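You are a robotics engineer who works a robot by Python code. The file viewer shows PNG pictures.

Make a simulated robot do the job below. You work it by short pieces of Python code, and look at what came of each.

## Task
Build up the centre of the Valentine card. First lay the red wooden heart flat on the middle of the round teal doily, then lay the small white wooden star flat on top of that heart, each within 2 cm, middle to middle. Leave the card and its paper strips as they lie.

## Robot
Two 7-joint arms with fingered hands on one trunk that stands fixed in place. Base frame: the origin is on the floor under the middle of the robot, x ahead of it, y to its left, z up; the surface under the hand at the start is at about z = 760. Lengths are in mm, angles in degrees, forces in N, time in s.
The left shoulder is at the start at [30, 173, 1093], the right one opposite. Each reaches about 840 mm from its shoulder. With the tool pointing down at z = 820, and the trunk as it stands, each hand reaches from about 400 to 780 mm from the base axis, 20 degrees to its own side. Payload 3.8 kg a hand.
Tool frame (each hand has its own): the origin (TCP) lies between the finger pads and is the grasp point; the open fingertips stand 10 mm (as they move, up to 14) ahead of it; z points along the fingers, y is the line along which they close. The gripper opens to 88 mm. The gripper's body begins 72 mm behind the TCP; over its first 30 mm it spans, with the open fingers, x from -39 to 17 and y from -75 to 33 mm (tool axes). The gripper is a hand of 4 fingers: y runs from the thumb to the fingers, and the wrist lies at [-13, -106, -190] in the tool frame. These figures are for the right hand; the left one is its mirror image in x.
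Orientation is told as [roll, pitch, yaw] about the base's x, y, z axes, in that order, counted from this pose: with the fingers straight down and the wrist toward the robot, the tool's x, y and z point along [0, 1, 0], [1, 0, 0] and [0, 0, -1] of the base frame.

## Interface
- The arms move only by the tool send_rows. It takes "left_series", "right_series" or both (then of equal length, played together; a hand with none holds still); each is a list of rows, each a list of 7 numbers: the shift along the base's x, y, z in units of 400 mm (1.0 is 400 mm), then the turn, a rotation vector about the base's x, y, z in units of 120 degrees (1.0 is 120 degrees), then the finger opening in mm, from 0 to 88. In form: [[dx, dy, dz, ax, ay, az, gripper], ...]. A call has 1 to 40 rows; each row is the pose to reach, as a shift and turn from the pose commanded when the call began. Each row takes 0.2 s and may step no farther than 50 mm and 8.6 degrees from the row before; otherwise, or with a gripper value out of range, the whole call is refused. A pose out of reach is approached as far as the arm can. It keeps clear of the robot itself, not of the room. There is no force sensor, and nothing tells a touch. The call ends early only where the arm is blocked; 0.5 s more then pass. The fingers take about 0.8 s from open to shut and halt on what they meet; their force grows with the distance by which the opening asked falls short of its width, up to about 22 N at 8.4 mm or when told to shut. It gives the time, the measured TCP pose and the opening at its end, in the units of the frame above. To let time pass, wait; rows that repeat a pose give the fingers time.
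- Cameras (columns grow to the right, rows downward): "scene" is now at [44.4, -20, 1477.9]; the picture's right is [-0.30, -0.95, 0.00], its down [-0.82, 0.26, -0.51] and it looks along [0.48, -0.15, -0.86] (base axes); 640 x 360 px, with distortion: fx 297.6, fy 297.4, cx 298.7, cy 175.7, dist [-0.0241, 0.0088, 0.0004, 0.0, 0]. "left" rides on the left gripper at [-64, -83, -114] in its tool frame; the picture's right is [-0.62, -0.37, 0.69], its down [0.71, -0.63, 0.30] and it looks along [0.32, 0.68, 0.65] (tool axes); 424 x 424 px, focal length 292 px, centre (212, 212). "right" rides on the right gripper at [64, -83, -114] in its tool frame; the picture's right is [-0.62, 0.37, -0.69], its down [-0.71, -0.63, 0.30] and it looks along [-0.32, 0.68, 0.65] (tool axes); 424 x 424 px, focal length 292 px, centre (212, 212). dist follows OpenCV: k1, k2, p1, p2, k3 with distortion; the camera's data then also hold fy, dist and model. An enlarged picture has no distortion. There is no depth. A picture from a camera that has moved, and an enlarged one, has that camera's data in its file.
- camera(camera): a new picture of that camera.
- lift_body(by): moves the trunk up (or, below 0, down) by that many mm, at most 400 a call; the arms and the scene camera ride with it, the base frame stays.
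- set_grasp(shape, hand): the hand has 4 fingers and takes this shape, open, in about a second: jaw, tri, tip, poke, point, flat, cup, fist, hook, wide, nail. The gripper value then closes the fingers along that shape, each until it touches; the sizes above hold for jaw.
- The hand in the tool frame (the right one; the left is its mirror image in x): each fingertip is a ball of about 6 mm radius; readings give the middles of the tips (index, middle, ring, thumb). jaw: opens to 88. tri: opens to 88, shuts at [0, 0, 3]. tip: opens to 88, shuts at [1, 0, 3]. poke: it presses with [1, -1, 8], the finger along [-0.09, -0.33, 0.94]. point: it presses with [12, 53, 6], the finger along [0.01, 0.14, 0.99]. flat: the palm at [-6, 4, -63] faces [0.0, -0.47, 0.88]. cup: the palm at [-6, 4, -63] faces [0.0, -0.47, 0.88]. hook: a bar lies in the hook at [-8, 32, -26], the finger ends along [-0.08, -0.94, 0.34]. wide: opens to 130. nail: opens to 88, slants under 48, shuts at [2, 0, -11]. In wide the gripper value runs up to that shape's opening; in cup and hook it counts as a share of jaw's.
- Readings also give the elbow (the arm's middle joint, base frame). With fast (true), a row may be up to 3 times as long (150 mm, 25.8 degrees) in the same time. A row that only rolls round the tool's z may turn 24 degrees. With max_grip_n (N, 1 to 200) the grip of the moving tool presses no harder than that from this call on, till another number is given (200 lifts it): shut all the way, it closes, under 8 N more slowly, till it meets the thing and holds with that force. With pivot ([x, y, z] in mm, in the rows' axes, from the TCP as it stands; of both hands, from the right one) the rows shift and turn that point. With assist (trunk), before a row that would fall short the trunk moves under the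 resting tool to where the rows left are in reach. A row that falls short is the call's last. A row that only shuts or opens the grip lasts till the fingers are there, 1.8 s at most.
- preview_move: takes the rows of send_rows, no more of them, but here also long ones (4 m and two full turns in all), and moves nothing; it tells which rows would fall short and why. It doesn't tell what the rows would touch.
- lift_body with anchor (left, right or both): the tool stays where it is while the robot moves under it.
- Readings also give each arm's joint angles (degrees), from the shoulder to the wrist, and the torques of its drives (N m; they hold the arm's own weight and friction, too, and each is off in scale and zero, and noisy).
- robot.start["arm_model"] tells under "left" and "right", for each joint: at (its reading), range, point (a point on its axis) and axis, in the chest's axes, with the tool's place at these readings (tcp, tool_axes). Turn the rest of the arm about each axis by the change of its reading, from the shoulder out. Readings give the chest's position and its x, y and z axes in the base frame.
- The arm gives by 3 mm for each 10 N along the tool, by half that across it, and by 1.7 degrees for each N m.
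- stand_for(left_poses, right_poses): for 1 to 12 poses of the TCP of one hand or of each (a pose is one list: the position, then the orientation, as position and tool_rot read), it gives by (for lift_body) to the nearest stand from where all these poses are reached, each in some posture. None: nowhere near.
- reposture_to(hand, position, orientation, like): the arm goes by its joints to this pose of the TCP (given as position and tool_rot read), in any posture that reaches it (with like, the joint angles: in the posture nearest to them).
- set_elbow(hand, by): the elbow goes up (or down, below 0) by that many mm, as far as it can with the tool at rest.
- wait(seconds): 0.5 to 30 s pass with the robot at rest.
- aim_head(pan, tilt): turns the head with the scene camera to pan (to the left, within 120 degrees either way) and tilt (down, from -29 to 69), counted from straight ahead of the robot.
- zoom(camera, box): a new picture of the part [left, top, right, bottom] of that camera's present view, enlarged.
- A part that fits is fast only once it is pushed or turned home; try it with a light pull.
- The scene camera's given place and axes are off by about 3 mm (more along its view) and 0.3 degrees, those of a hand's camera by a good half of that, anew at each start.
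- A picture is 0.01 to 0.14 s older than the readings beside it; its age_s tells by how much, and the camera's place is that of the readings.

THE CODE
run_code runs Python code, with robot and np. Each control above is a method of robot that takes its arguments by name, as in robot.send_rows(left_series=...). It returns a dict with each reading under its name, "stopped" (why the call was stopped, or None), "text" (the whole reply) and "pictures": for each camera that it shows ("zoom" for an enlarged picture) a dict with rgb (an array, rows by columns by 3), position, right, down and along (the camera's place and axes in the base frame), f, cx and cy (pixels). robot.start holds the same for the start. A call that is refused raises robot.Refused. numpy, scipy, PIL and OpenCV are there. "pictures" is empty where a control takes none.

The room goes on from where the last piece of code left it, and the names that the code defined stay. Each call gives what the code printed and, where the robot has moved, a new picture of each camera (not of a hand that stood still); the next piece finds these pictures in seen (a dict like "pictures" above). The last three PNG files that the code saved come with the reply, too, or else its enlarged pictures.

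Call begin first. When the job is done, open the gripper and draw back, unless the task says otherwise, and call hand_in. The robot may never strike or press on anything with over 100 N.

Request:
begin()

```text
The code runs in /workdir/runs/start0.
t: 0.0
left_position: [535.1, 159.4, 965.0]
left_tool_rot: [0.0, 0.0, 0.0]
left_gripper_width: 87.4
left_shape: jaw
left_fingertips: [[-4.9, 49.8, 2.3], [8.6, 50.2, 3.0], [23.6, 50.6, 0.3], [0.3, -49.5, -0.1]]
left_joint angles: [-21.9, 30.4, -23.4, 112.3, -71.6, 8.0, 67.4]
left_joint torques: [-4.59, -14.28, 0.94, -3.23, -0.19, -0.22, -0.01]
left_elbow: [211.8, 210.1, 1359.6]
right_position: [507.4, -299.8, 1020.2]
right_tool_rot: [0.1, 0.0, -0.1]
right_gripper_width: 87.5
right_shape: jaw
right_fingertips: [[5.4, 49.2, 2.3], [-8.8, 49.9, 3.3], [-23.8, 50.6, -0.1], [-0.2, -49.6, 1.1]]
right_joint angles: [19.7, 15.4, 7.3, 110.1, -34.5, 16.4, 9.7]
right_joint torques: [-4.84, -10.05, 3.2, -3.98, -0.07, -0.7, 0.15]
right_elbow: [147.4, -311.4, 1362.0]
trunk travel left (down, up): [-100.0, 490.0]
chest position: [0.9, -0.6, 1092.1]
chest axes: [[1.0, -0.0002, -0.0003], [0.0002, 1.0, 0.0], [0.0003, 0.0, 1.0]]
head pan, tilt: [-17.3, 59.6]
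at 0 s; pictures: scene, right, left
```

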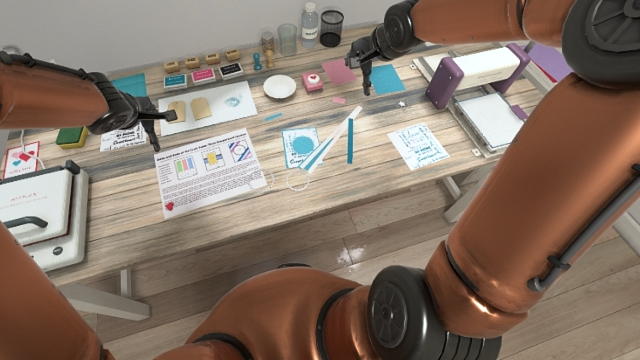

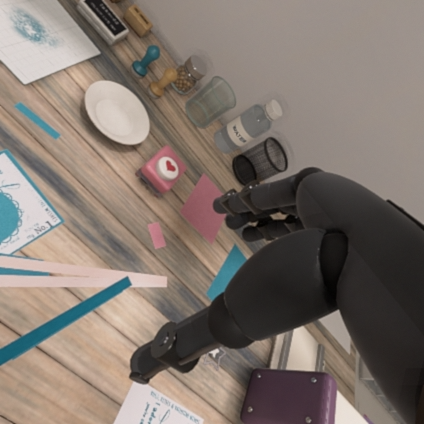

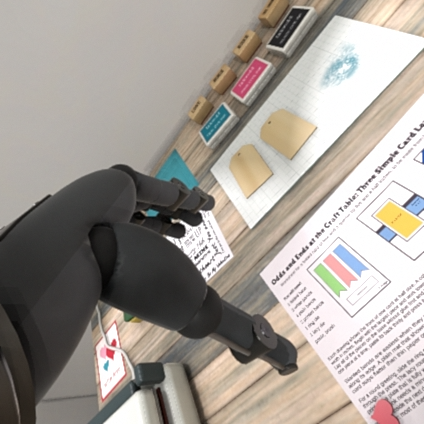

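```python
from PIL import Image
print(robot.start.keys())
for k,p in robot.start['pictures'].items():
    print(k,{a:b for a,b in p.items() if a!='rgb'})
Z={}
for n,b in dict(card=[260,100,380,200],heart=[140,175,200,225],star=[370,80,430,125]).items():
    r=robot.zoom(camera='scene',box=b)
    Z[n]=r['pictures']['zoom']
    print(n,{a:b for a,b in Z[n].items() if a!='rgb'},Z[n]['rgb'].shape)
```

```text
dict_keys(['stopped', 'text', 't', 'left_position', 'left_tool_rot', 'left_gripper_width', 'left_shape', 'left_fingertips', 'left_joint angles', 'left_joint torques', 'left_elbow', 'right_position', 'right_tool_rot', 'right_gripper_width', 'right_shape', 'right_fingertips', 'right_joint angles', 'right_joint torques', 'right_elbow', 'trunk travel left (down, up)', 'chest position', 'chest axes', 'head pan, tilt', 'pictures', 'arm_model'])
scene {'position': array([  44.4,  -20. , 1477.9]), 'right': array([-0.297 , -0.9549,  0.    ]), 'down': array([-0.8238,  0.2562, -0.5057]), 'along': array([ 0.4829, -0.1502, -0.8627]), 'f': 297.6, 'cx': 298.7, 'cy': 175.7, 'fy': 297.4, 'dist': array([-0.0241,  0.0088,  0.0004,  0.    ,  0.    ]), 'model': 'radial', 'age_s': 0.114}
right {'position': array([ 425.1, -235.7, 1135.5]), 'right': array([ 0.368 , -0.6203,  0.6927]), 'down': array([-0.6306, -0.714 , -0.3044]), 'along': array([ 0.6834, -0.3248, -0.6539]), 'f': 291.5, 'cx': 212.0, 'cy': 212.0, 'age_s': 0.102}
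left {'position': array([ 450.8,   96.4, 1080.8]), 'right': array([-0.3684, -0.619 , -0.6936]), 'down': array([-0.6301,  0.7149, -0.3033]), 'along': array([ 0.6835,  0.3253, -0.6534]), 'f': 291.5, 'cx': 212.0, 'cy': 212.0, 'age_s': 0.091}
card {'position': array([  44.4,  -20. , 1477.9]), 'right': array([-0.297 , -0.9549,  0.    ]), 'down': array([-0.8238,  0.2562, -0.5057]), 'along': array([ 0.4829, -0.1502, -0.8627]), 'f': 1062.0, 'cx': 243.6, 'cy': 271.3, 'age_s': 0.114} (358, 640, 3)
heart {'position': array([  44.4,  -20. , 1477.9]), 'right': array([-0.297 , -0.9549,  0.    ]), 'down': array([-0.8238,  0.2562, -0.5057]), 'along': array([ 0.4829, -0.1502, -0.8627]), 'f': 2120.3, 'cx': 1241.5, 'cy': 4.9, 'age_s': 0.114} (358, 640, 3)
star {'position': array([  44.4,  -20. , 1477.9]), 'right': array([-0.297 , -0.9549,  0.    ]), 'down': array([-0.8238,  0.2562, -0.5057]), 'along': array([ 0.4829, -0.1502, -0.8627]), 'f': 2336.0, 'cx': -479.1, 'cy': 757.3, 'age_s': 0.114} (358, 640, 3)
at 0 s; pictures: 002_zoom.png, 003_zoom.png, 004_zoom.png
```

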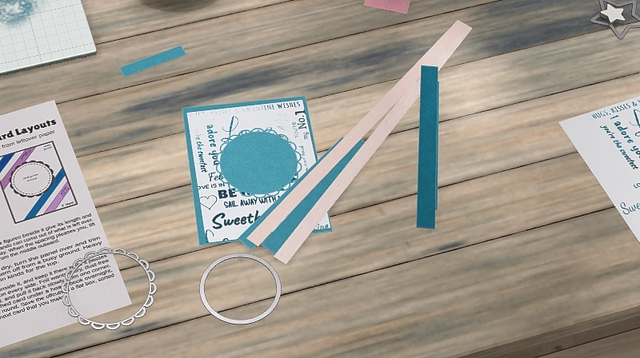

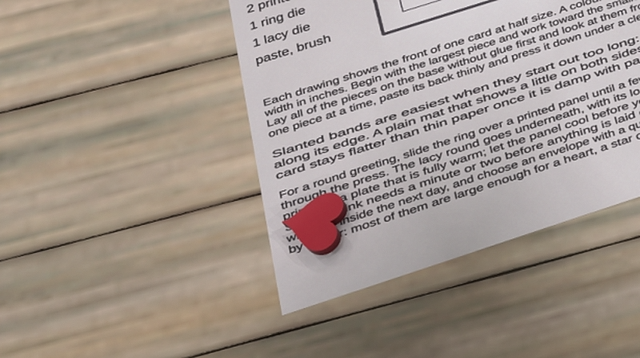

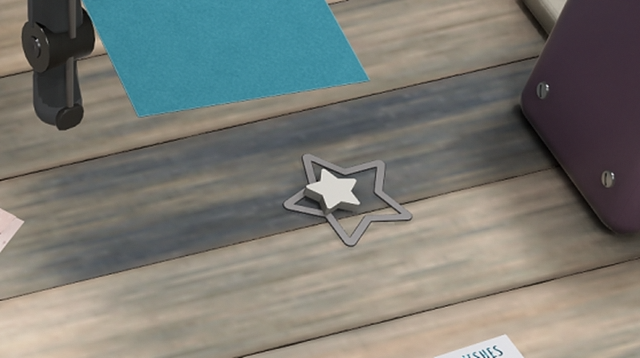

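```python
import cv2
def ray(p,u,v):
    if 'dist' in p:
        K=np.array([[p['f'],0,p['cx']],[0,p['fy'],p['cy']],[0,0,1.]])
        x,y=cv2.undistortPoints(np.array([[[u,v]]],float),K,np.array(p['dist'],float))[0,0]
    else:
        x=(u-p['cx'])/p['f'];y=(v-p['cy'])/p['f']
    d=np.array(p['along'])+x*np.array(p['right'])+y*np.array(p['down'])
    return np.array(p['position'],float),d/np.linalg.norm(d)
def onz(p,u,v,z=760):
    o,d=ray(p,u,v);return o+d*(z-o[2])/d[2]
def proj(p,X):
    d=np.array(X,float)-p['position']
    z=d@p['along'];return np.array([p['cx']+p['f']*(d@p['right'])/z,p['cy']+p['f']*(d@p['down'])/z])
def tri(lst):
    A=np.zeros((3,3));b=np.zeros(3);R=[]
    for p,u,v in lst:
        o,d=ray(p,u,v);M=np.eye(3)-np.outer(d,d);A+=M;b+=M@o;R.append((o,M))
    X=np.linalg.solve(A,b)
    return X,[round(float(np.linalg.norm(M@(X-o))),2) for o,M in R]
np.set_printoptions(precision=1,suppress=True)
print('doily',onz(Z['card'],259,163),onz(Z['card'],219,163),onz(Z['card'],299,163))
for u,v in [(318,220),(282,222),(345,205),(338,245),(333,221)]: print('heart',onz(Z['heart'],u,v,766))
for u,v in [(333,189),(324,169),(355,180),(359,203),(329,210),(306,187)]: print('star',onz(Z['star'],u,v,766))
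S=robot.start['pictures']
print(tri([(Z['star'],333,189),(S['right'],215,354)]))
print(tri([(Z['heart'],318,220),(S['left'],383,411)]))
print(robot.start['arm_model'])
r=robot.zoom(camera='scene',box=[385,93,420,113]); Z['star2']=r['pictures']['zoom']
r=robot.zoom(camera='right',box=[180,320,250,390]); Z['star3']=r['pictures']['zoom']
r=robot.zoom(camera='left',box=[344,354,424,424]); Z['heart3']=r['pictures']['zoom']
```

```text
doily [ 542.3 -188.3  760. ] [ 552.2 -156.5  760. ] [ 532.4 -220.1  760. ]
heart [456.2 207.2 766. ]
heart [459.3 219.9 766. ]
heart [459.4 197.2 766. ]
heart [443.8 201.1 766. ]
heart [454.1 202.  766. ]
star [ 602.7 -544.   766. ]
star [ 613.9 -545.7  766. ]
star [ 604.5 -555.1  766. ]
star [ 592.5 -550.6  766. ]
star [ 592.7 -537.1  766. ]
star [ 607.  -533.9  766. ]
(array([ 593.8, -536.7,  779.6]), [2.29, 2.29])
(array([460.2, 210. , 759.3]), [0.61, 0.61])
{'left': {'at': [-21.88, 30.36, -23.37, 112.31, -71.61, 8.03, 67.43], 'range': [[-129.0, 129.0], [-84.0, 118.0], [-147.0, 147.0], [2.0, 147.0], [-164.0, 164.0], [-115.0, 115.0], [-172.0, 172.0]], 'point': [[29.7, 119.3, -148.3], [29.7, 173.5, 0.3], [75.0, 185.0, 84.9], [212.2, 208.6, 266.1], [300.3, 199.0, 216.4], [429.6, 172.9, 63.0], [471.8, 172.9, 7.1]], 'axis': [[-0.0003, 0.3429, 0.9394], [0.3728, 0.8717, -0.3181], [-0.4688, -0.119, -0.8753], [0.0246, 0.9888, -0.1475], [-0.639, 0.129, 0.7584], [0.7374, 0.3837, 0.556], [-0.6021, 0.0001, 0.7985]], 'slides': [False, False, False, False, False, False, False], 'tcp': [535.6, 160.3, -126.8], 'tool_axes': [[0.0002, 1.0, 0.0001], [1.0, -0.0002, 0.0003], [0.0003, 0.0, -1.0]]}, 'right': {'at': [19.73, 15.42, 7.25, 110.13, -34.49, 16.35, 9.74], 'range': [[-129.0, 129.0], [-84.0, 118.0], [-147.0, 147.0], [2.0, 147.0], [-164.0, 164.0], [-115.0, 115.0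], [-172.0, 172.0]], 'point': [[29.7, -119.2, -148.3], [29.7, -173.4, 0.3], [53.9, -213.5, 84.9], [143.8, -310.7, 271.1], [239.7, -321.2, 239.3], [401.5, -311.6, 118.1], [443.6, -311.6, 62.2]], 'axis': [[0.0003, 0.3429, -0.9394], [0.3375, 0.8842, 0.3228], [0.25, -0.4148, 0.8749], [0.2203, 0.9043, 0.3658], [0.7993, 0.0477, -0.5991], [-0.1351, 0.9856, -0.1018], [0.6021, 0.0, -0.7985]], 'slides': [False, False, False, False, False, False, False], 'tcp': [507.4, -299.0, -71.7], 'tool_axes': [[0.0, 1.0, 0.0001], [1.0, 0.0, 0.0003], [0.0003, 0.0001, -1.0]]}}
at 0 s; pictures: 005_zoom.png, 006_zoom.png, 007_zoom.png
```

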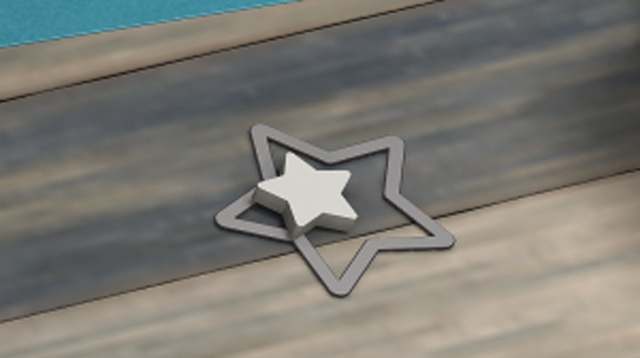

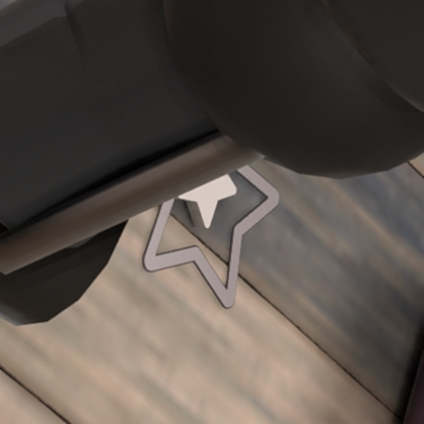

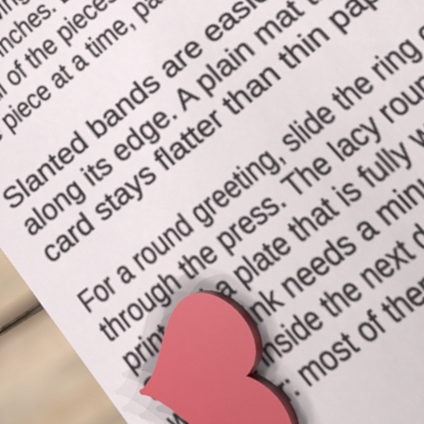

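```python
from scipy.spatial.transform import Rotation as Ro
R0=np.array([[0,1,0],[1,0,0],[0,0,-1.]]).T
def RM(rpy): return Ro.from_euler('xyz',rpy,degrees=True)
last=robot.start
cmd={h:[np.array(robot.start[h+'_position'],float),RM(robot.start[h+'_tool_rot']),88.] for h in ('left','right')}
def rep(r,h):
    print('t',r['t'],'stop',r['stopped'],h,r[h+'_position'],r[h+'_tool_rot'],'w',r[h+'_gripper_width'],'tips',r[h+'_fingertips'],'tq',r[h+'_joint torques'])
def mkrows(h,pos=None,rpy=None,g=None,step=35,astep=6.5,n=None):
    p0,r0,g0=cmd[h]
    p1=p0 if pos is None else np.array(pos,float)
    r1=r0 if rpy is None else RM(rpy)
    g1=g0 if g is None else g
    dv=(r1*r0.inv()).as_rotvec(degrees=True);dp=p1-p0
    if n is None: n=int(max(1,np.ceil(np.linalg.norm(dp)/step),np.ceil(np.linalg.norm(dv)/astep)))
    rows=[list(dp*(i/n)/400)+list(dv*(i/n)/120)+[g1] for i in range(1,n+1)]
    return [[float(x) for x in r] for r in rows],(p1,r1,g1)
def move(h,pos=None,rpy=None,g=None,step=35,astep=6.5,n=None,hold=0,quiet=False,**kw):
    global last
    rows,t=mkrows(h,pos,rpy,g,step,astep,n)
    rows+= [rows[-1]]*hold
    r=robot.send_rows(**{h+'_series':rows},**kw)
    cmd[h]=list(t);last=r
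    if r['stopped']:
        print('STOPPED',r['text'])
        cmd[h][0]=np.array(r[h+'_position'],float);cmd[h][1]=RM(r[h+'_tool_rot'])
    if not quiet: rep(r,h)
    return r
def tipsW(r,h):
    R=RM(r[h+'_tool_rot']).as_matrix()@R0
    return np.array(r[h+'_position'])+np.array(r[h+'_fingertips'])@R.T
r=robot.set_grasp(shape='nail',hand='left');rep(r,'left');print(r['text'])
for g in (60,48,40,34,28,22,16,8,0,36):
    move('left',g=g,hold=2)
```

```text
t 0.9 stop None left [535.1, 159.5, 965.1] [0.0, 0.0, 0.0] w 88.1 tips [[-1.2, 48.5, 2.0], [8.4, -2.7, -34.9], [21.4, -7.1, -41.7], [0.3, -49.5, -0.1]] tq [-3.94, -14.14, 1.22, -3.41, -0.14, -0.19, -0.01]
t: 0.9
left_position: [535.1, 159.5, 965.1]
left_tool_rot: [0.0, 0.0, 0.0]
left_gripper_width: 88.1
left_shape: nail
left_fingertips: [[-1.2, 48.5, 2.0], [8.4, -2.7, -34.9], [21.4, -7.1, -41.7], [0.3, -49.5, -0.1]]
left_joint angles: [-21.9, 30.4, -23.4, 112.3, -71.6, 8.0, 67.4]
left_joint torques: [-3.94, -14.14, 1.22, -3.41, -0.14, -0.19, -0.01]
left_elbow: [211.8, 210.1, 1359.6]
right_position: [507.5, -299.7, 1020.2]
right_tool_rot: [0.1, 0.0, -0.1]
right_gripper_width: 87.5
right_shape: jaw
right_fingertips: [[5.4, 49.2, 2.3], [-8.8, 49.9, 3.3], [-23.8, 50.6, -0.1], [-0.2, -49.6, 1.1]]
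right_joint angles: [19.7, 15.4, 7.3, 110.1, -34.5, 16.4, 9.7]
right_joint torques: [-4.88, -9.84, 2.9, -4.14, -0.01, -0.69, 0.09]
right_elbow: [147.4, -311.4, 1362.0]
trunk travel left (down, up): [-100.0, 490.0]
chest position: [0.9, -0.6, 1092.1]
chest axes: [[1.0, 0.0, -0.0003], [0.0, 1.0, 0.0001], [0.0003, -0.0001, 1.0]]
head pan, tilt: [-17.3, 59.6]
t 2.2 stop None left [535.1, 159.5, 965.0] [0.0, 0.0, 0.0] w 60.1 tips [[0.4, 35.7, -3.0], [7.6, -3.1, -38.8], [21.0, -6.4, -45.4], [-0.6, -36.5, -4.8]] tq [-4.28, -14.42, 1.22, -3.15, -0.17, -0.19, -0.01]
t 3.2 stop None left [535.1, 159.5, 965.0] [0.0, 0.0, 0.0] w 48.4 tips [[0.1, 29.8, -9.5], [7.2, -3.3, -38.8], [21.0, -6.4, -45.4], [-0.3, -29.9, -11.2]] tq [-3.84, -14.19, 0.97, -3.11, -0.22, -0.25, -0.09]
t 4.2 stop None left [535.1, 159.5, 965.0] [0.0, 0.0, 0.0] w 41.1 tips [[-0.6, 26.2, -10.4], [7.3, -3.1, -38.5], [21.0, -6.4, -45.4], [0.2, -25.9, -12.0]] tq [-4.47, -14.27, 0.76, -3.07, -0.17, -0.22, -0.05]
t 5.5 stop None left [535.1, 159.5, 965.0] [0.0, 0.0, 0.0] w 33.6 tips [[-0.7, 23.5, -11.1], [8.9, -3.4, -39.6], [21.0, -5.6, -46.6], [-1.2, -23.2, -11.9]] tq [-4.35, -14.58, 0.94, -3.06, -0.16, -0.21, -0.01]
t 6.9 stop None left [535.1, 159.5, 965.0] [0.0, 0.0, 0.0] w 27.4 tips [[-1.7, 19.9, -9.8], [8.7, -3.5, -39.8], [21.6, -5.0, -45.8], [-0.6, -20.2, -10.3]] tq [-4.45, -14.04, 0.92, -3.05, -0.13, -0.23, 0.01]
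t 8.1 stop None left [535.1, 159.5, 965.0] [0.0, 0.0, 0.0] w 22.7 tips [[-2.0, 17.0, -11.2], [6.5, -3.1, -40.0], [21.0, -5.5, -47.1], [-2.2, -18.3, -12.1]] tq [-4.33, -13.93, 1.18, -2.85, -0.18, -0.24, 0.0]
t 9.4 stop None left [535.1, 159.5, 965.0] [0.0, 0.0, 0.0] w 15.3 tips [[-2.5, 13.7, -9.1], [7.1, -4.7, -39.0], [21.6, -6.7, -46.2], [-2.3, -14.0, -12.0]] tq [-4.25, -13.94, 0.97, -2.84, -0.13, -0.23, -0.01]
t 10.8 stop None left [535.1, 159.5, 965.0] [0.0, 0.0, 0.0] w 7.2 tips [[-2.7, 9.8, -9.6], [7.1, -2.9, -40.4], [21.6, -6.7, -46.2], [-1.9, -10.6, -11.9]] tq [-4.14, -14.43, 0.86, -3.23, -0.12, -0.21, -0.01]
t 12.2 stop None left [535.1, 159.5, 965.0] [0.0, 0.0, 0.0] w 0.0 tips [[-4.7, 3.2, -11.0], [6.4, -3.1, -45.8], [21.2, -5.7, -50.8], [-2.1, -4.3, -11.6]] tq [-3.93, -14.21, 0.66, -2.94, -0.16, -0.2, -0.01]
t 13.6 stop None left [535.1, 159.5, 965.0] [0.0, 0.0, 0.0] w 34.8 tips [[-1.1, 23.9, -10.6], [7.3, -4.2, -39.6], [21.2, -6.0, -47.5], [-1.1, -23.6, -11.0]] tq [-4.1, -14.31, 1.23, -2.91, -0.18, -0.24, -0.07]
at 14 s; pictures: scene, left
```

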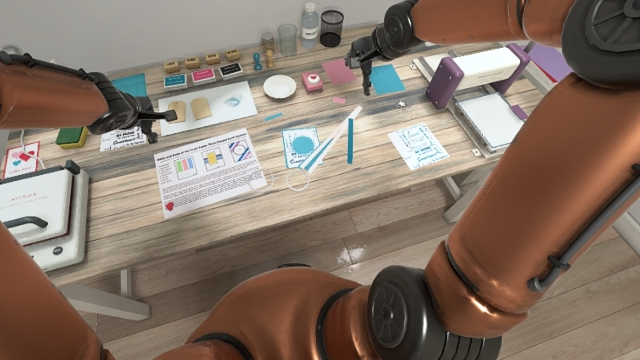

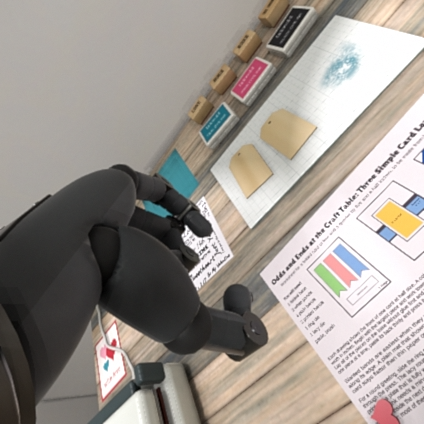

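```python
def snap(cam,box=None,save=None):
    if box is None: p=robot.camera(camera=cam)['pictures'][cam]
    else: p=robot.zoom(camera=cam,box=[float(b) for b in box])['pictures']['zoom']
    if save: Image.fromarray(p['rgb']).save(save)
    return p
def projd(p,X):
    if 'dist' not in p: return proj(p,X)
    d=np.array(X,float)-p['position'];z=d@p['along'];x=(d@p['right'])/z;y=(d@p['down'])/z
    k1,k2,p1,p2,k3=p['dist'];r2=x*x+y*y;s=1+k1*r2+k2*r2*r2
    return np.array([p['cx']+p['f']*(x*s+2*p1*x*y),p['cy']+p['fy']*(y*s+p1*(r2+2*y*y))])
def look(cam,X,half=40,save=None):
    p=snap(cam);u,v=projd(p,X);H,W=p['rgb'].shape[:2]
    hv=half*H/W
    u=np.clip(u,half,W-half);v=np.clip(v,hv,H-hv)
    return snap(cam,[u-half,v-hv,u+half,v+hv],save)
heart=np.array([456,208,765.])
move('left',[470,208,860])
H1=look('left',heart,45,'h1.png')
move('left',[456,208,810],step=25)
H2=look('left',heart,60,'h2.png')
```

```text
t 14.9 stop None left [470.7, 208.9, 860.7] [-0.1, 0.1, -0.1] w 34.8 tips [[-1.1, 23.9, -10.6], [7.3, -4.2, -39.6], [21.2, -6.0, -47.5], [-1.1, -23.6, -11.0]] tq [-4.72, -14.06, -1.94, -1.7, 0.01, -0.24, 0.02]
t 16.1 stop None left [457.4, 209.7, 810.6] [-0.1, 0.2, -0.1] w 34.8 tips [[-1.1, 23.9, -10.6], [7.3, -4.2, -39.6], [21.2, -6.0, -47.5], [-1.1, -23.6, -11.0]] tq [-4.55, -15.88, -2.28, -0.89, 0.06, -0.24, -0.05]
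at 16 s; pictures: scene, left, h1.png, h2.png
```

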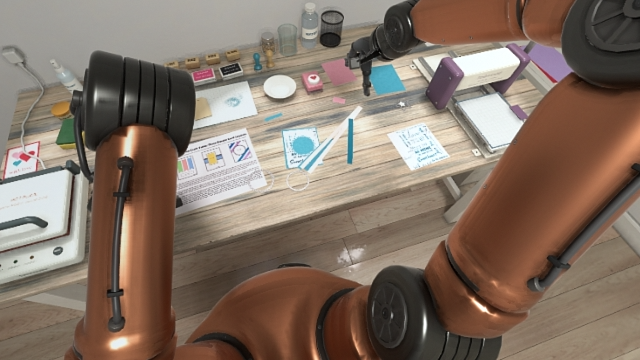

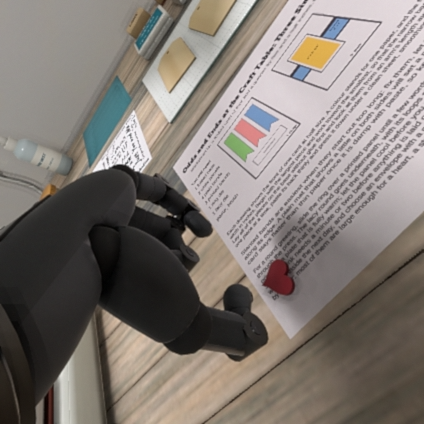

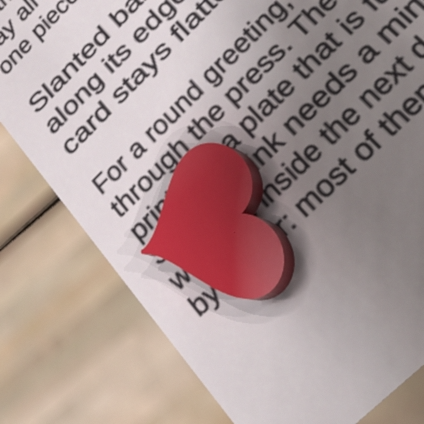

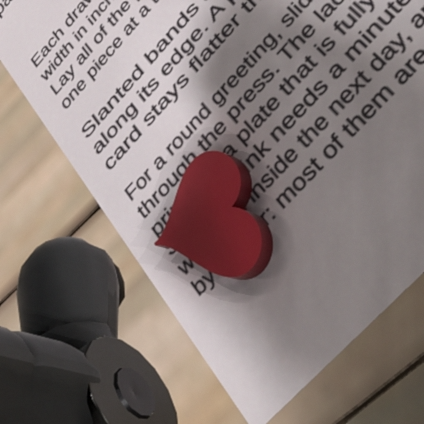

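```python
print('tip',tri([(H1,141,252),(H2,155,243),(Z['heart'],282,222),(Z['heart3'],140,393)]))
print('notch',tri([(H1,243,212),(H2,233,206),(Z['heart'],331,220),(Z['heart3'],247,375)]))
print('tip',tri([(H1,141,252),(H2,155,243)]),tri([(H2,155,243),(Z['heart'],282,222)]))
print('F',tri([(H1,96,182),(H2,127,193),(Z['heart3'],81,298),(Z['heart'],280,192)]))
print('by',tri([(H1,203,304),(H2,205,286),(Z['heart'],296,248)]))
def ortho(p,c,z,half=30,res=10,grid=10,save=None,marks=()):
    n=int(2*half*res)
    ii,jj=np.meshgrid(np.arange(n),np.arange(n),indexing='ij')
    X=np.stack([c[0]+half-ii/res,c[1]+half-jj/res,np.full(ii.shape,float(z))],-1)
    d=X-p['position'];zz=d@p['along']
    u=p['cx']+p['f']*(d@p['right'])/zz;v=p['cy']+p['f']*(d@p['down'])/zz
    im=cv2.remap(p['rgb'],u.astype('f4'),v.astype('f4'),cv2.INTER_CUBIC).copy()
    if grid:
        ov=im.copy()
        for x in np.arange(np.ceil((c[0]-half)/grid)*grid,c[0]+half,grid):
            i=int(round((c[0]+half-x)*res));cv2.line(ov,(0,i),(n,i),(255,255,0),1);cv2.putText(im,'%d'%x,(2,i-2),0,0.45,(0,0,255),1);cv2.putText(ov,'%d'%x,(2,i-2),0,0.45,(0,0,255),1)
        for y in np.arange(np.ceil((c[1]-half)/grid)*grid,c[1]+half,grid):
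            j=int(round((c[1]+half-y)*res));cv2.line(ov,(j,0),(j,n),(255,255,0),1);cv2.putText(im,'%d'%y,(j+2,12),0,0.45,(0,0,255),1);cv2.putText(ov,'%d'%y,(j+2,12),0,0.45,(0,0,255),1)
        im=cv2.addWeighted(im,.6,ov,.4,0)
    for m in marks:
        cv2.circle(im,(int((c[1]+half-m[1])*res),int((c[0]+half-m[0])*res)),int(m[2]*res) if len(m)>2 else 3,(0,255,0),1)
    if save: Image.fromarray(im).save(save)
    return im
Image.fromarray(np.hstack([ortho(p,heart,764,25,9) for p in (H1,H2,Z['heart'])])).save('o.png')
```

```text
tip (array([459.8, 221.3, 763.8]), [1.26, 0.26, 0.99, 1.09])
notch (array([454.9, 204.4, 764.1]), [1.33, 0.3, 1.47, 1.09])
tip (array([457. , 219.2, 768.5]), [0.4, 0.4]) (array([457.3, 218.8, 768.9]), [0.28, 0.28])
F (array([474.4, 222.5, 759.6]), [1.4, 0.51, 0.99, 1.47])
by (array([446. , 215.8, 767.7]), [0.8, 0.45, 0.55])
at 16 s; pictures: o.png
```

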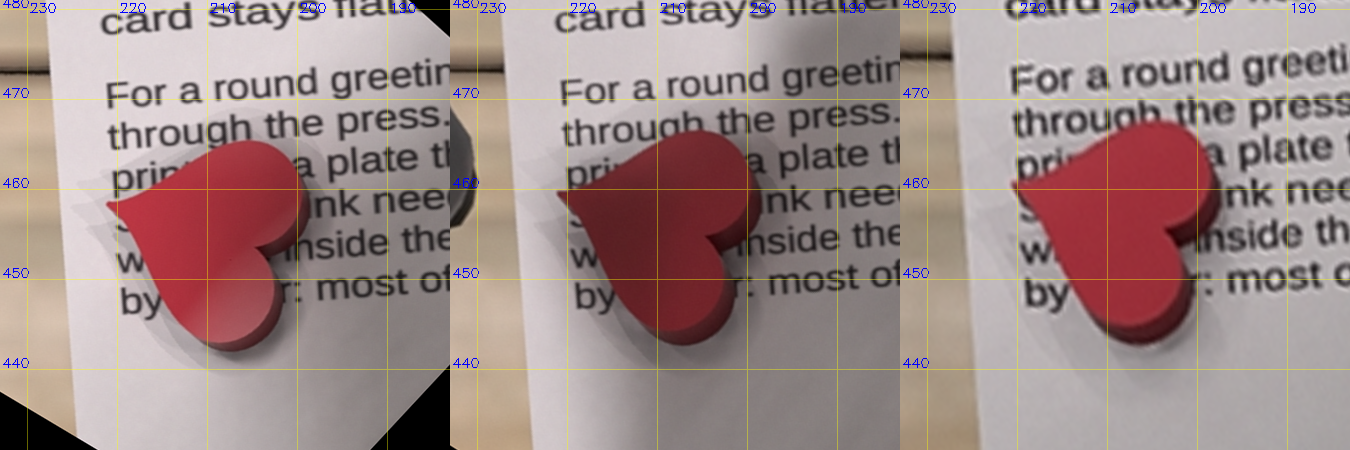

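```python
def planez(p,q,c,half=25,zs=np.arange(754,772,0.5),maskf=None):
    out=[]
    for z in zs:
        a=cv2.cvtColor(ortho(p,c,z,half,5,0),cv2.COLOR_RGB2GRAY).astype('f4');b=cv2.cvtColor(ortho(q,c,z,half,5,0),cv2.COLOR_RGB2GRAY).astype('f4')
        a=a/(cv2.GaussianBlur(a,(0,0),8)+1)-1;b=b/(cv2.GaussianBlur(b,(0,0),8)+1)-1
        w=cv2.createHanningWindow(a.shape[::-1],cv2.CV_32F)
        (dx,dy),resp=cv2.phaseCorrelate(a,b,w)
        out.append((z,-dy/5,-dx/5,resp))
    return np.array(out)
print(np.round(planez(H1,H2,[476,208],10,np.arange(756,770,2)),2))
print(np.round(planez(H2,Z['heart3'],[476,208],10,np.arange(756,770,2)),2))
im=ortho(H2,heart,767,20,10,0).astype(int)
m=((im[...,0]>1.8*im[...,1])&(im[...,0]>62)).astype('u1')
cs,_=cv2.findContours(m,cv2.RETR_EXTERNAL,cv2.CHAIN_APPROX_NONE);c=max(cs,key=cv2.contourArea)
P=np.stack([heart[0]+20-c[:,0,1]/10,heart[1]+20-c[:,0,0]/10],1)
M=cv2.moments(c);print('centroid',heart[0]+20-M['m01']/M['m00']/10,heart[1]+20-M['m10']/M['m00']/10)
for a in range(-90,90,10):
    d=np.array([np.cos(np.radians(a)),np.sin(np.radians(a))]);s=P@d
    print(a,round(s.max()-s.min(),1),P[s.argmax()],P[s.argmin()])
v=ortho(H2,heart,767,20,10,10);cv2.drawContours(v,[c],-1,(0,255,0),1);Image.fromarray(v).resize((800,800)).save('o.png')
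```

```text
[[756.    2.    0.4   0.7]
 [758.    1.6   0.2   0.8]
 [760.    1.2   0.1   0.8]
 [762.    0.6  -0.1   0.9]
 [764.    0.2  -0.3   0.9]
 [766.   -0.2  -0.5   0.9]
 [768.   -0.6  -0.7   0.9]]
[[756.   -1.1   0.6   0.8]
 [758.   -0.    0.7   0.8]
 [760.    1.1   0.7   0.8]
 [762.    2.2   0.8   0.7]
 [764.    3.3   0.8   0.6]
 [766.    4.5   0.9   0.6]
 [768.    5.6   1.1   0.5]]
centroid 454.0396555819477 207.5567990046375
-90 21.4 [458.1 198.2] [457.9 219.6]
-80 21.2 [459.3 198.3] [457.9 219.6]
-70 20.6 [460.2 198.5] [457.9 219.6]
-60 19.7 [461.7 199.2] [447.3 213.6]
-50 20.4 [462.6 199.9] [445.8 212.4]
-40 21.2 [463.3 200.6] [444.4 211.1]
-30 22.3 [464.1 201.7] [442.1 208.2]
-20 22.9 [464.3 202.1] [442.1 208.2]
-10 23.3 [464.9 204.1] [441.8 207.1]
0 23.1 [464.9 204.1] [441.8 207.1]
10 22.6 [464.7 205.6] [441.8 205.4]
20 21.8 [464.5 206.7] [441.9 205.1]
30 21.2 [458.  219.5] [442.8 203.4]
40 22.0 [458.  219.5] [443.5 202.5]
50 22.4 [457.9 219.6] [443.5 202.5]
60 22.0 [457.9 219.6] [444.3 202. ]
70 21.5 [457.9 219.6] [445.7 201.2]
80 21.1 [457.9 219.6] [457.2 198.3]
at 16 s; pictures: o.png
```

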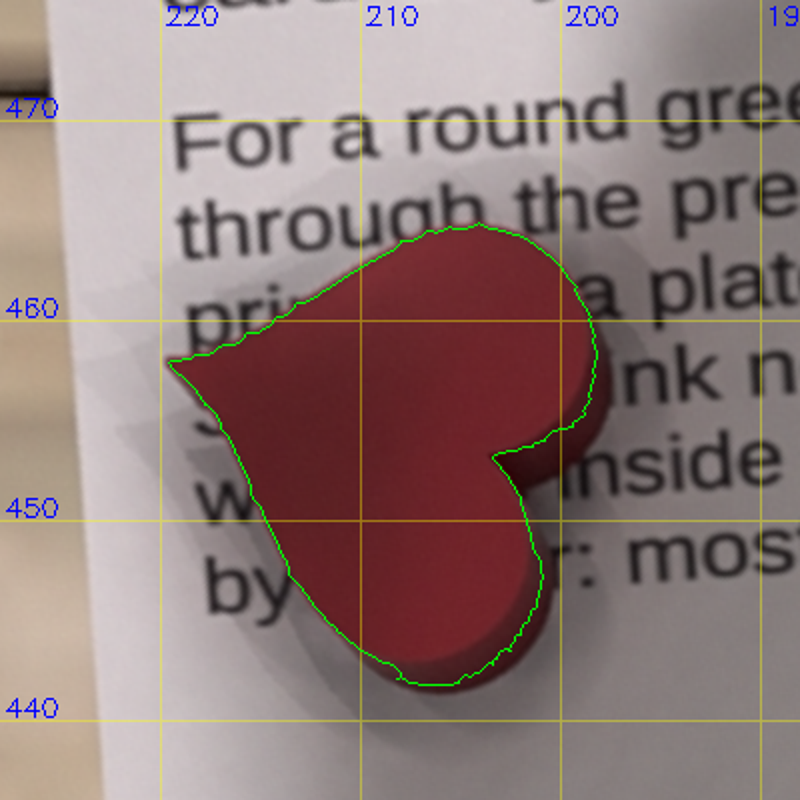

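```python
def prev(h,poses):
    p0,r0,g0=cmd[h];rows=[]
    for pos,rpy in poses:
        rows.append([float(x) for x in list((np.array(pos)-p0)/400)+list((RM(rpy)*r0.inv()).as_rotvec(degrees=True)/120)+[g0]])
    r=robot.preview_move(**{h+'_series':rows});print(poses[-1],r['text'])
for y in (-60,30):
    prev('left',[([454,208,810],[0,0,y]),([454,208,757],[0,0,y])])
for y in (-60,-30,0,33):
    prev('left',[([454,208,810],[0,0,-60]),([542,-188,830],[0,0,y]),([542,-188,757],[0,0,y])])
```

```text
([454, 208, 757], [0, 0, -60]) every row is in reach
left fingertips at the last pose, as now bent (base frame): [[466.0, 188.0, 768.0], [459.0, 216.0, 798.0], [470.0, 225.0, 805.0], [442.0, 229.0, 769.0]]
([454, 208, 757], [0, 0, 30]) every row is in reach
left fingertips at the last pose, as now bent (base frame): [[476.0, 220.0, 768.0], [448.0, 213.0, 798.0], [439.0, 224.0, 805.0], [434.0, 196.0, 769.0]]
([542, -188, 757], [0, 0, -60]) every row is in reach
left fingertips at the last pose, as now bent (base frame): [[554.0, -208.0, 768.0], [547.0, -180.0, 798.0], [558.0, -171.0, 805.0], [530.0, -167.0, 769.0]]
([542, -188, 757], [0, 0, -30]) every row is in reach
left fingertips at the last pose, as now bent (base frame): [[563.0, -200.0, 768.0], [543.0, -179.0, 798.0], [548.0, -166.0, 805.0], [521.0, -176.0, 769.0]]
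([542, -188, 757], [0, 0, 0]) every row is in reach
left fingertips at the last pose, as now bent (base frame): [[567.0, -188.0, 768.0], [539.0, -180.0, 798.0], [537.0, -166.0, 805.0], [519.0, -188.0, 769.0]]
([542, -188, 757], [0, 0, 33]) every row is in reach
left fingertips at the last pose, as now bent (base frame): [[563.0, -175.0, 768.0], [536.0, -183.0, 798.0], [526.0, -173.0, 805.0], [523.0, -201.0, 769.0]]
at 16 s; pictures: scene
```

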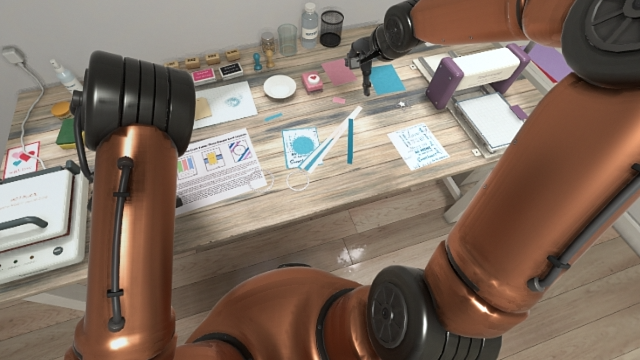

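```python
move('left',[454,208,815],[0,0,30],g=32)
robot.wait(seconds=0.5)
H3=look('left',heart,60,'h1.png')
move('left',[454,208,815],[0,0,-60])
r=robot.wait(seconds=0.5);rep(r,'left')
H4=look('left',heart,60,'h2.png')
print(np.round(planez(H3,H4,[474,208],10,np.arange(756,768,2)),2))
print(np.round(planez(H2,H4,[474,208],10,np.arange(756,768,2)),2))
Image.fromarray(np.hstack([ortho(p,heart,765,25,9) for p in (H3,H2,H4)])).save('o.png')
```

```text
t 17.5 stop None left [454.0, 207.6, 815.5] [-0.1, 0.1, 29.8] w 33.0 tips [[-0.6, 22.0, -11.0], [7.3, -4.2, -39.6], [20.6, -6.3, -45.6], [-0.8, -23.5, -12.1]] tq [-4.37, -14.4, -2.83, -1.31, 0.08, -0.22, -0.03]
t 21.1 stop None left [454.8, 208.4, 815.1] [0.1, 0.0, -60.0] w 33.0 tips [[-0.6, 22.0, -11.0], [7.3, -4.2, -39.6], [20.6, -6.3, -45.6], [-0.8, -23.5, -12.1]] tq [-4.42, -16.35, -2.26, -1.53, 0.08, -0.44, -0.03]
t 21.6 stop None left [454.7, 208.3, 815.1] [-0.1, -0.1, -59.8] w 33.0 tips [[-0.6, 22.0, -11.0], [7.3, -4.2, -39.6], [20.6, -6.3, -45.6], [-0.8, -23.5, -12.1]] tq [-4.92, -17.07, -2.0, -1.76, 0.04, -0.35, -0.04]
[[756.   -0.   -4.2   0.6]
 [758.   -0.7  -2.5   0.6]
 [760.   -1.4  -0.9   0.6]
 [762.   -2.    0.7   0.5]
 [764.   -2.7   2.3   0.4]
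 [766.   -3.3   3.9   0.3]]
[[756.   -1.2  -3.9   0.6]
 [758.   -1.4  -2.6   0.6]
 [760.   -1.5  -1.4   0.6]
 [762.   -1.7  -0.2   0.6]
 [764.   -1.8   1.1   0.5]
 [766.   -1.9   2.3   0.3]]
at 22 s; pictures: scene, left, h1.png, h2.png, o.png
```

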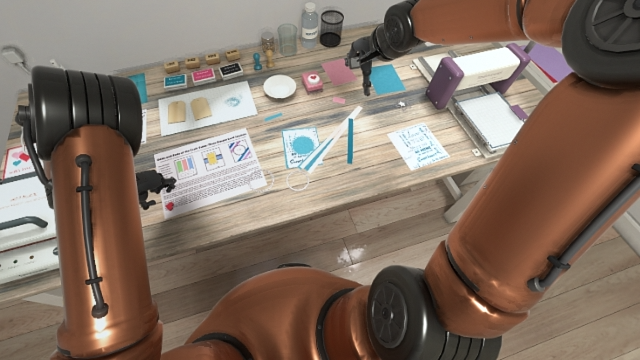

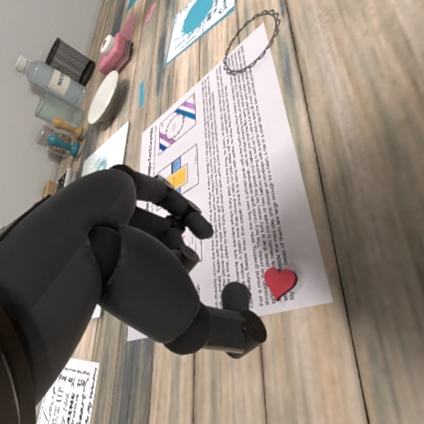

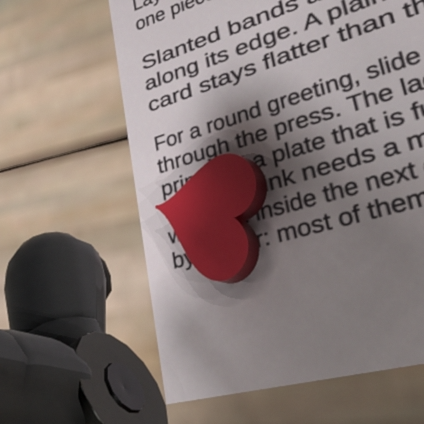

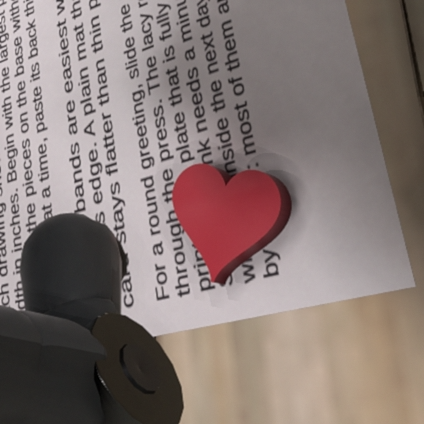

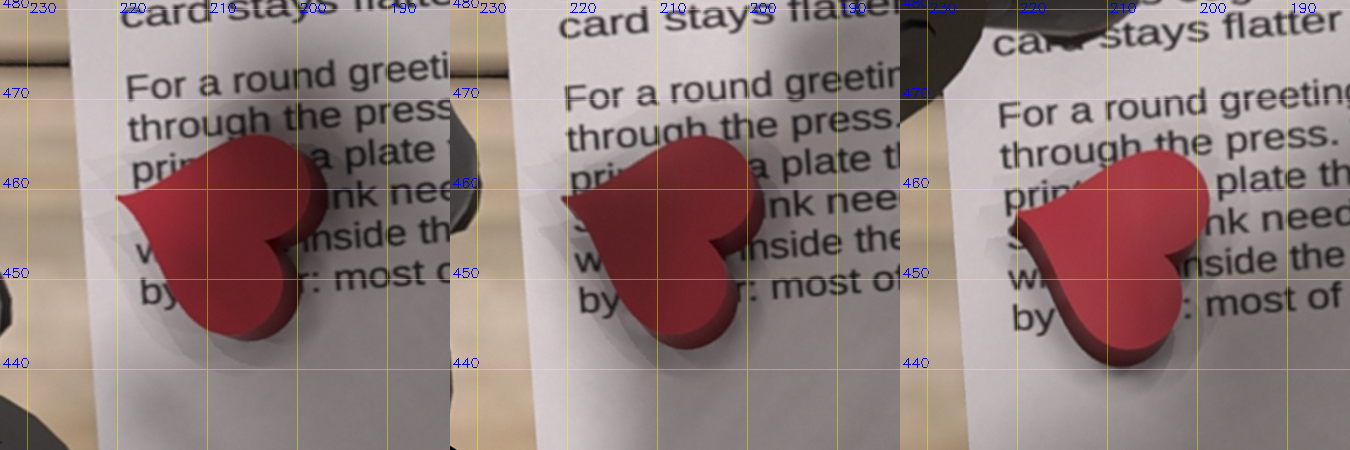

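```python
move('left',[458,208.5,785],[0,0,-60],step=15)
r=move('left',[458,208.5,764],step=7)
r=robot.wait(seconds=0.5);rep(r,'left');print(tipsW(r,'left'))
H5=look('left',heart,70,'h1.png')
T=tipsW(r,'left')
im=H5['rgb'].copy()
for t in (T[0],T[3]):
    u,v=proj(H5,t);d=(t-H5['position'])@H5['along'];cv2.circle(im,(int(u),int(v)),int(6*H5['f']/d),(0,255,0),1)
    u,v=proj(H5,[t[0],t[1],760]);cv2.circle(im,(int(u),int(v)),3,(0,255,255),1)
Image.fromarray(im).resize((848,848)).save('h1.png')
S1=look('scene',heart,30,'s1.png')
```

```text
t 22.6 stop None left [459.4, 209.9, 785.3] [-0.1, -0.1, -59.8] w 33.0 tips [[-0.6, 22.0, -11.0], [7.3, -4.2, -39.6], [20.6, -6.3, -45.6], [-0.8, -23.5, -12.1]] tq [-5.09, -17.58, -1.94, -1.44, 0.09, -0.37, -0.07]
t 23.6 stop None left [459.1, 209.5, 765.9] [-0.1, -0.1, -59.8] w 33.0 tips [[-0.6, 22.0, -11.0], [7.3, -4.2, -39.6], [20.6, -6.3, -45.6], [-0.8, -23.5, -12.1]] tq [-5.13, -17.62, -2.04, -1.8, 0.06, -0.31, -0.07]
t 24.1 stop None left [459.0, 209.4, 766.0] [-0.1, -0.1, -59.8] w 33.0 tips [[-0.6, 22.0, -11.0], [7.3, -4.2, -39.6], [20.6, -6.3, -45.6], [-0.8, -23.5, -12.1]] tq [-5.17, -18.5, -2.49, -0.93, -0.01, -0.37, -0.02]
[[469.6 190.1 777. ]
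 [463.2 216.8 805.6]
 [473.7 225.3 811.6]
 [446.5 229.3 778.1]]
at 24 s; pictures: scene, left, h1.png, s1.png
```

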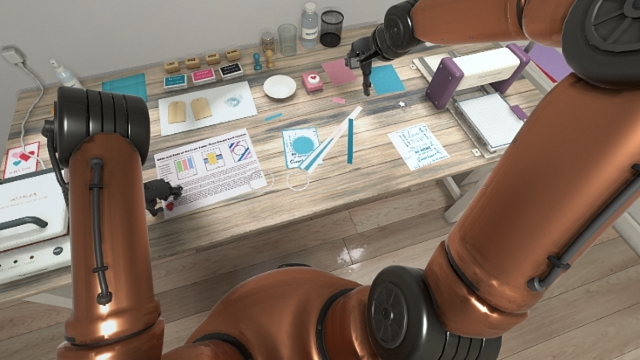

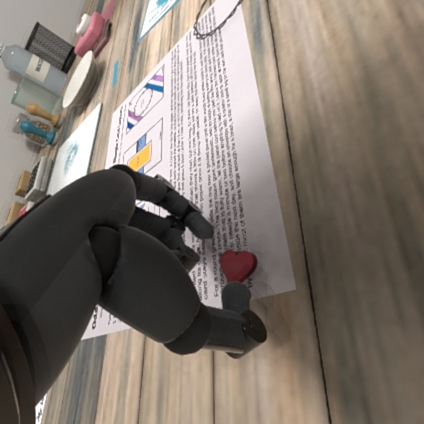

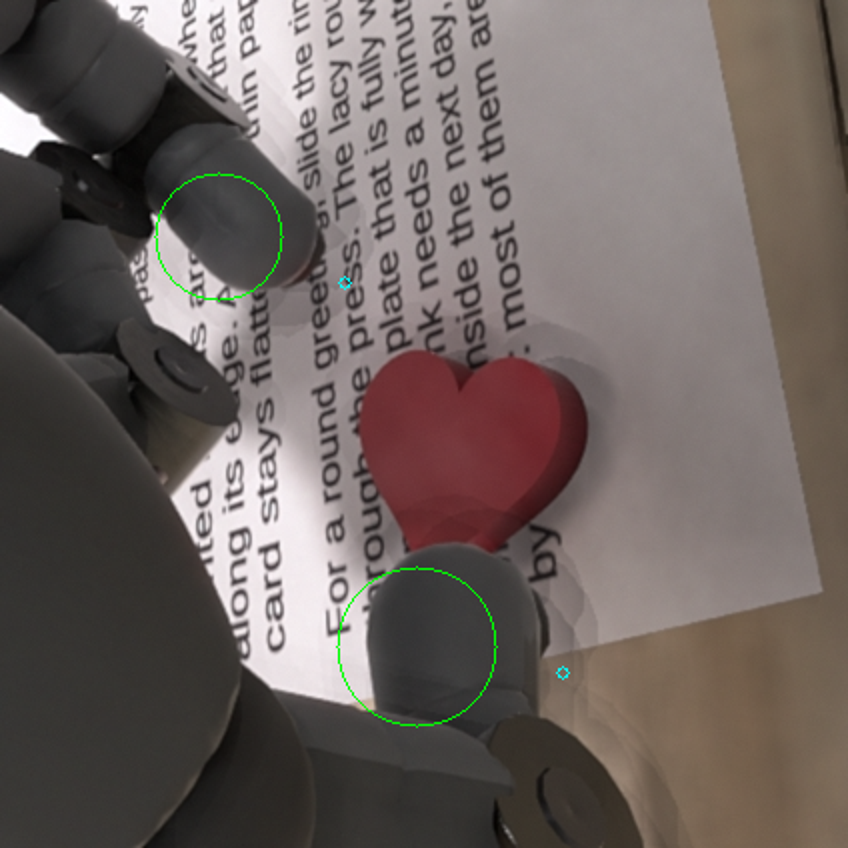

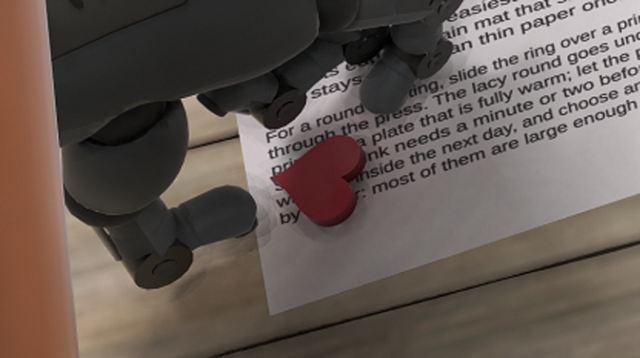

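```python
print('notch',tri([(S1,347,180),(H5,463/2,391/2)]))
print('b of by',tri([(S1,285,218),(H5,543/2,570/2)]))
print('paper corner',tri([(S1,270,315),(H5,822/2,591/2)]), onz(H5,822/2,591/2,760),onz(S1,270,315,760),onz(H4,415,287,760),onz(H3,167,404,760))
print('thumb',tri([(S1,232,210),(H5,452/2,622/2)]))
print('index',tri([(S1,384,92),(H5,270/2,240/2)]))
print('thumb ray',[onz(H5,452/2,622/2,z) for z in (778,775,772)])
print('index ray',[onz(H5,270/2,240/2,z) for z in (777,774,771)])
print('nails',[onz(H5,315/2,265/2,z) for z in (771,768,765)],[onz(H5,545/2,620/2,z) for z in (771,768,765)])
Image.fromarray(np.hstack([ortho(p,heart,764.5,35,9,marks=[(T[0][0],T[0][1],6),(T[3][0],T[3][1],6)]) for p in (H5,S1)])).save('o.png')
```

```text
notch (array([456.8, 203.7, 758.9]), [0.33, 0.33])
b of by (array([451.9, 220.1, 756. ]), [0.85, 0.85])
paper corner (array([425.5, 225.4, 757.5]), [0.99, 0.99]) [423.1 226.  760. ] [425.3 224.7 760. ] [423.6 224.1 760. ] [424.5 224.7 760. ]
thumb (array([448.8, 226.8, 772.3]), [0.83, 0.83])
index (array([471.2, 188.6, 770.4]), [1.17, 1.17])
thumb ray [array([443.1, 227.9, 778. ]), array([445.5, 227.2, 775. ]), array([448. , 226.6, 772. ])]
index ray [array([463. , 192.3, 777. ]), array([466. , 190.6, 774. ]), array([469. , 188.9, 771. ])]
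nails [array([463.2, 193. , 771. ]), array([466.1, 191.4, 768. ]), array([468.9, 189.8, 765. ])] [array([439.9, 227.3, 771. ]), array([442.1, 226.7, 768. ]), array([444.3, 226.1, 765. ])]
at 24 s; pictures: o.png
```

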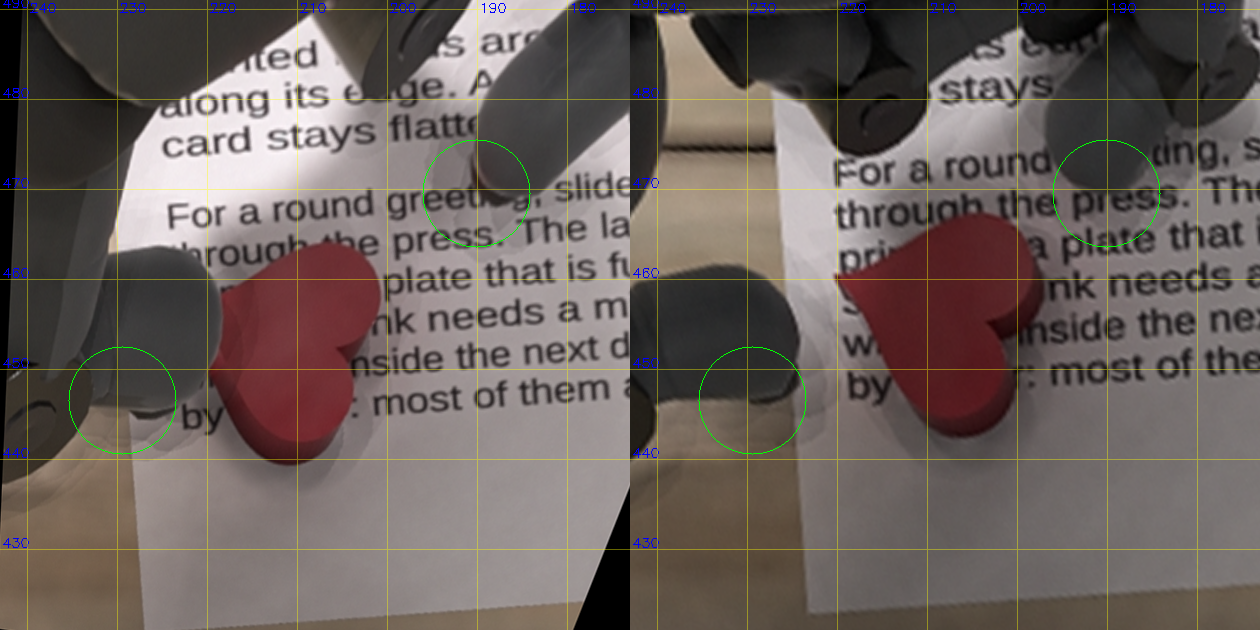

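```python
move('left',g=29,hold=2)
for z in (761,759,757.5):
    r=move('left',[458,208.5,z],hold=1)
H6=look('left',heart,70)
Image.fromarray(H6['rgb']).resize((848,848)).save('h1.png')
S2=look('scene',heart,30,'s1.png')
```

```text
t 24.9 stop None left [459.0, 209.4, 766.1] [-0.1, -0.1, -59.8] w 29.7 tips [[-0.6, 21.1, -10.0], [7.3, -4.2, -39.6], [21.0, -6.2, -47.2], [-0.7, -21.4, -12.4]] tq [-5.35, -17.84, -2.54, -1.37, 0.08, -0.38, 0.01]
t 25.5 stop None left [459.7, 208.9, 762.3] [-0.1, -0.1, -59.8] w 29.4 tips [[-0.6, 21.1, -10.0], [7.3, -4.2, -39.6], [20.3, -6.1, -46.3], [-0.7, -21.4, -12.4]] tq [-4.88, -17.84, -1.94, -1.3, 0.1, -0.36, -0.09]
t 26.0 stop None left [459.8, 209.6, 760.4] [-0.1, -0.1, -59.8] w 29.4 tips [[-0.6, 21.1, -10.0], [7.3, -4.2, -39.6], [20.3, -6.1, -46.3], [-0.7, -21.4, -12.4]] tq [-5.02, -17.85, -2.0, -1.18, 0.07, -0.4, -0.1]
t 26.5 stop None left [459.0, 208.8, 759.9] [-0.1, -0.1, -59.8] w 29.4 tips [[-0.6, 21.1, -10.0], [7.3, -4.2, -39.6], [20.3, -6.1, -46.3], [-0.7, -21.4, -12.4]] tq [-5.62, -17.61, -2.44, -1.03, 0.09, -0.31, -0.01]
at 27 s; pictures: scene, left, h1.png, s1.png
```

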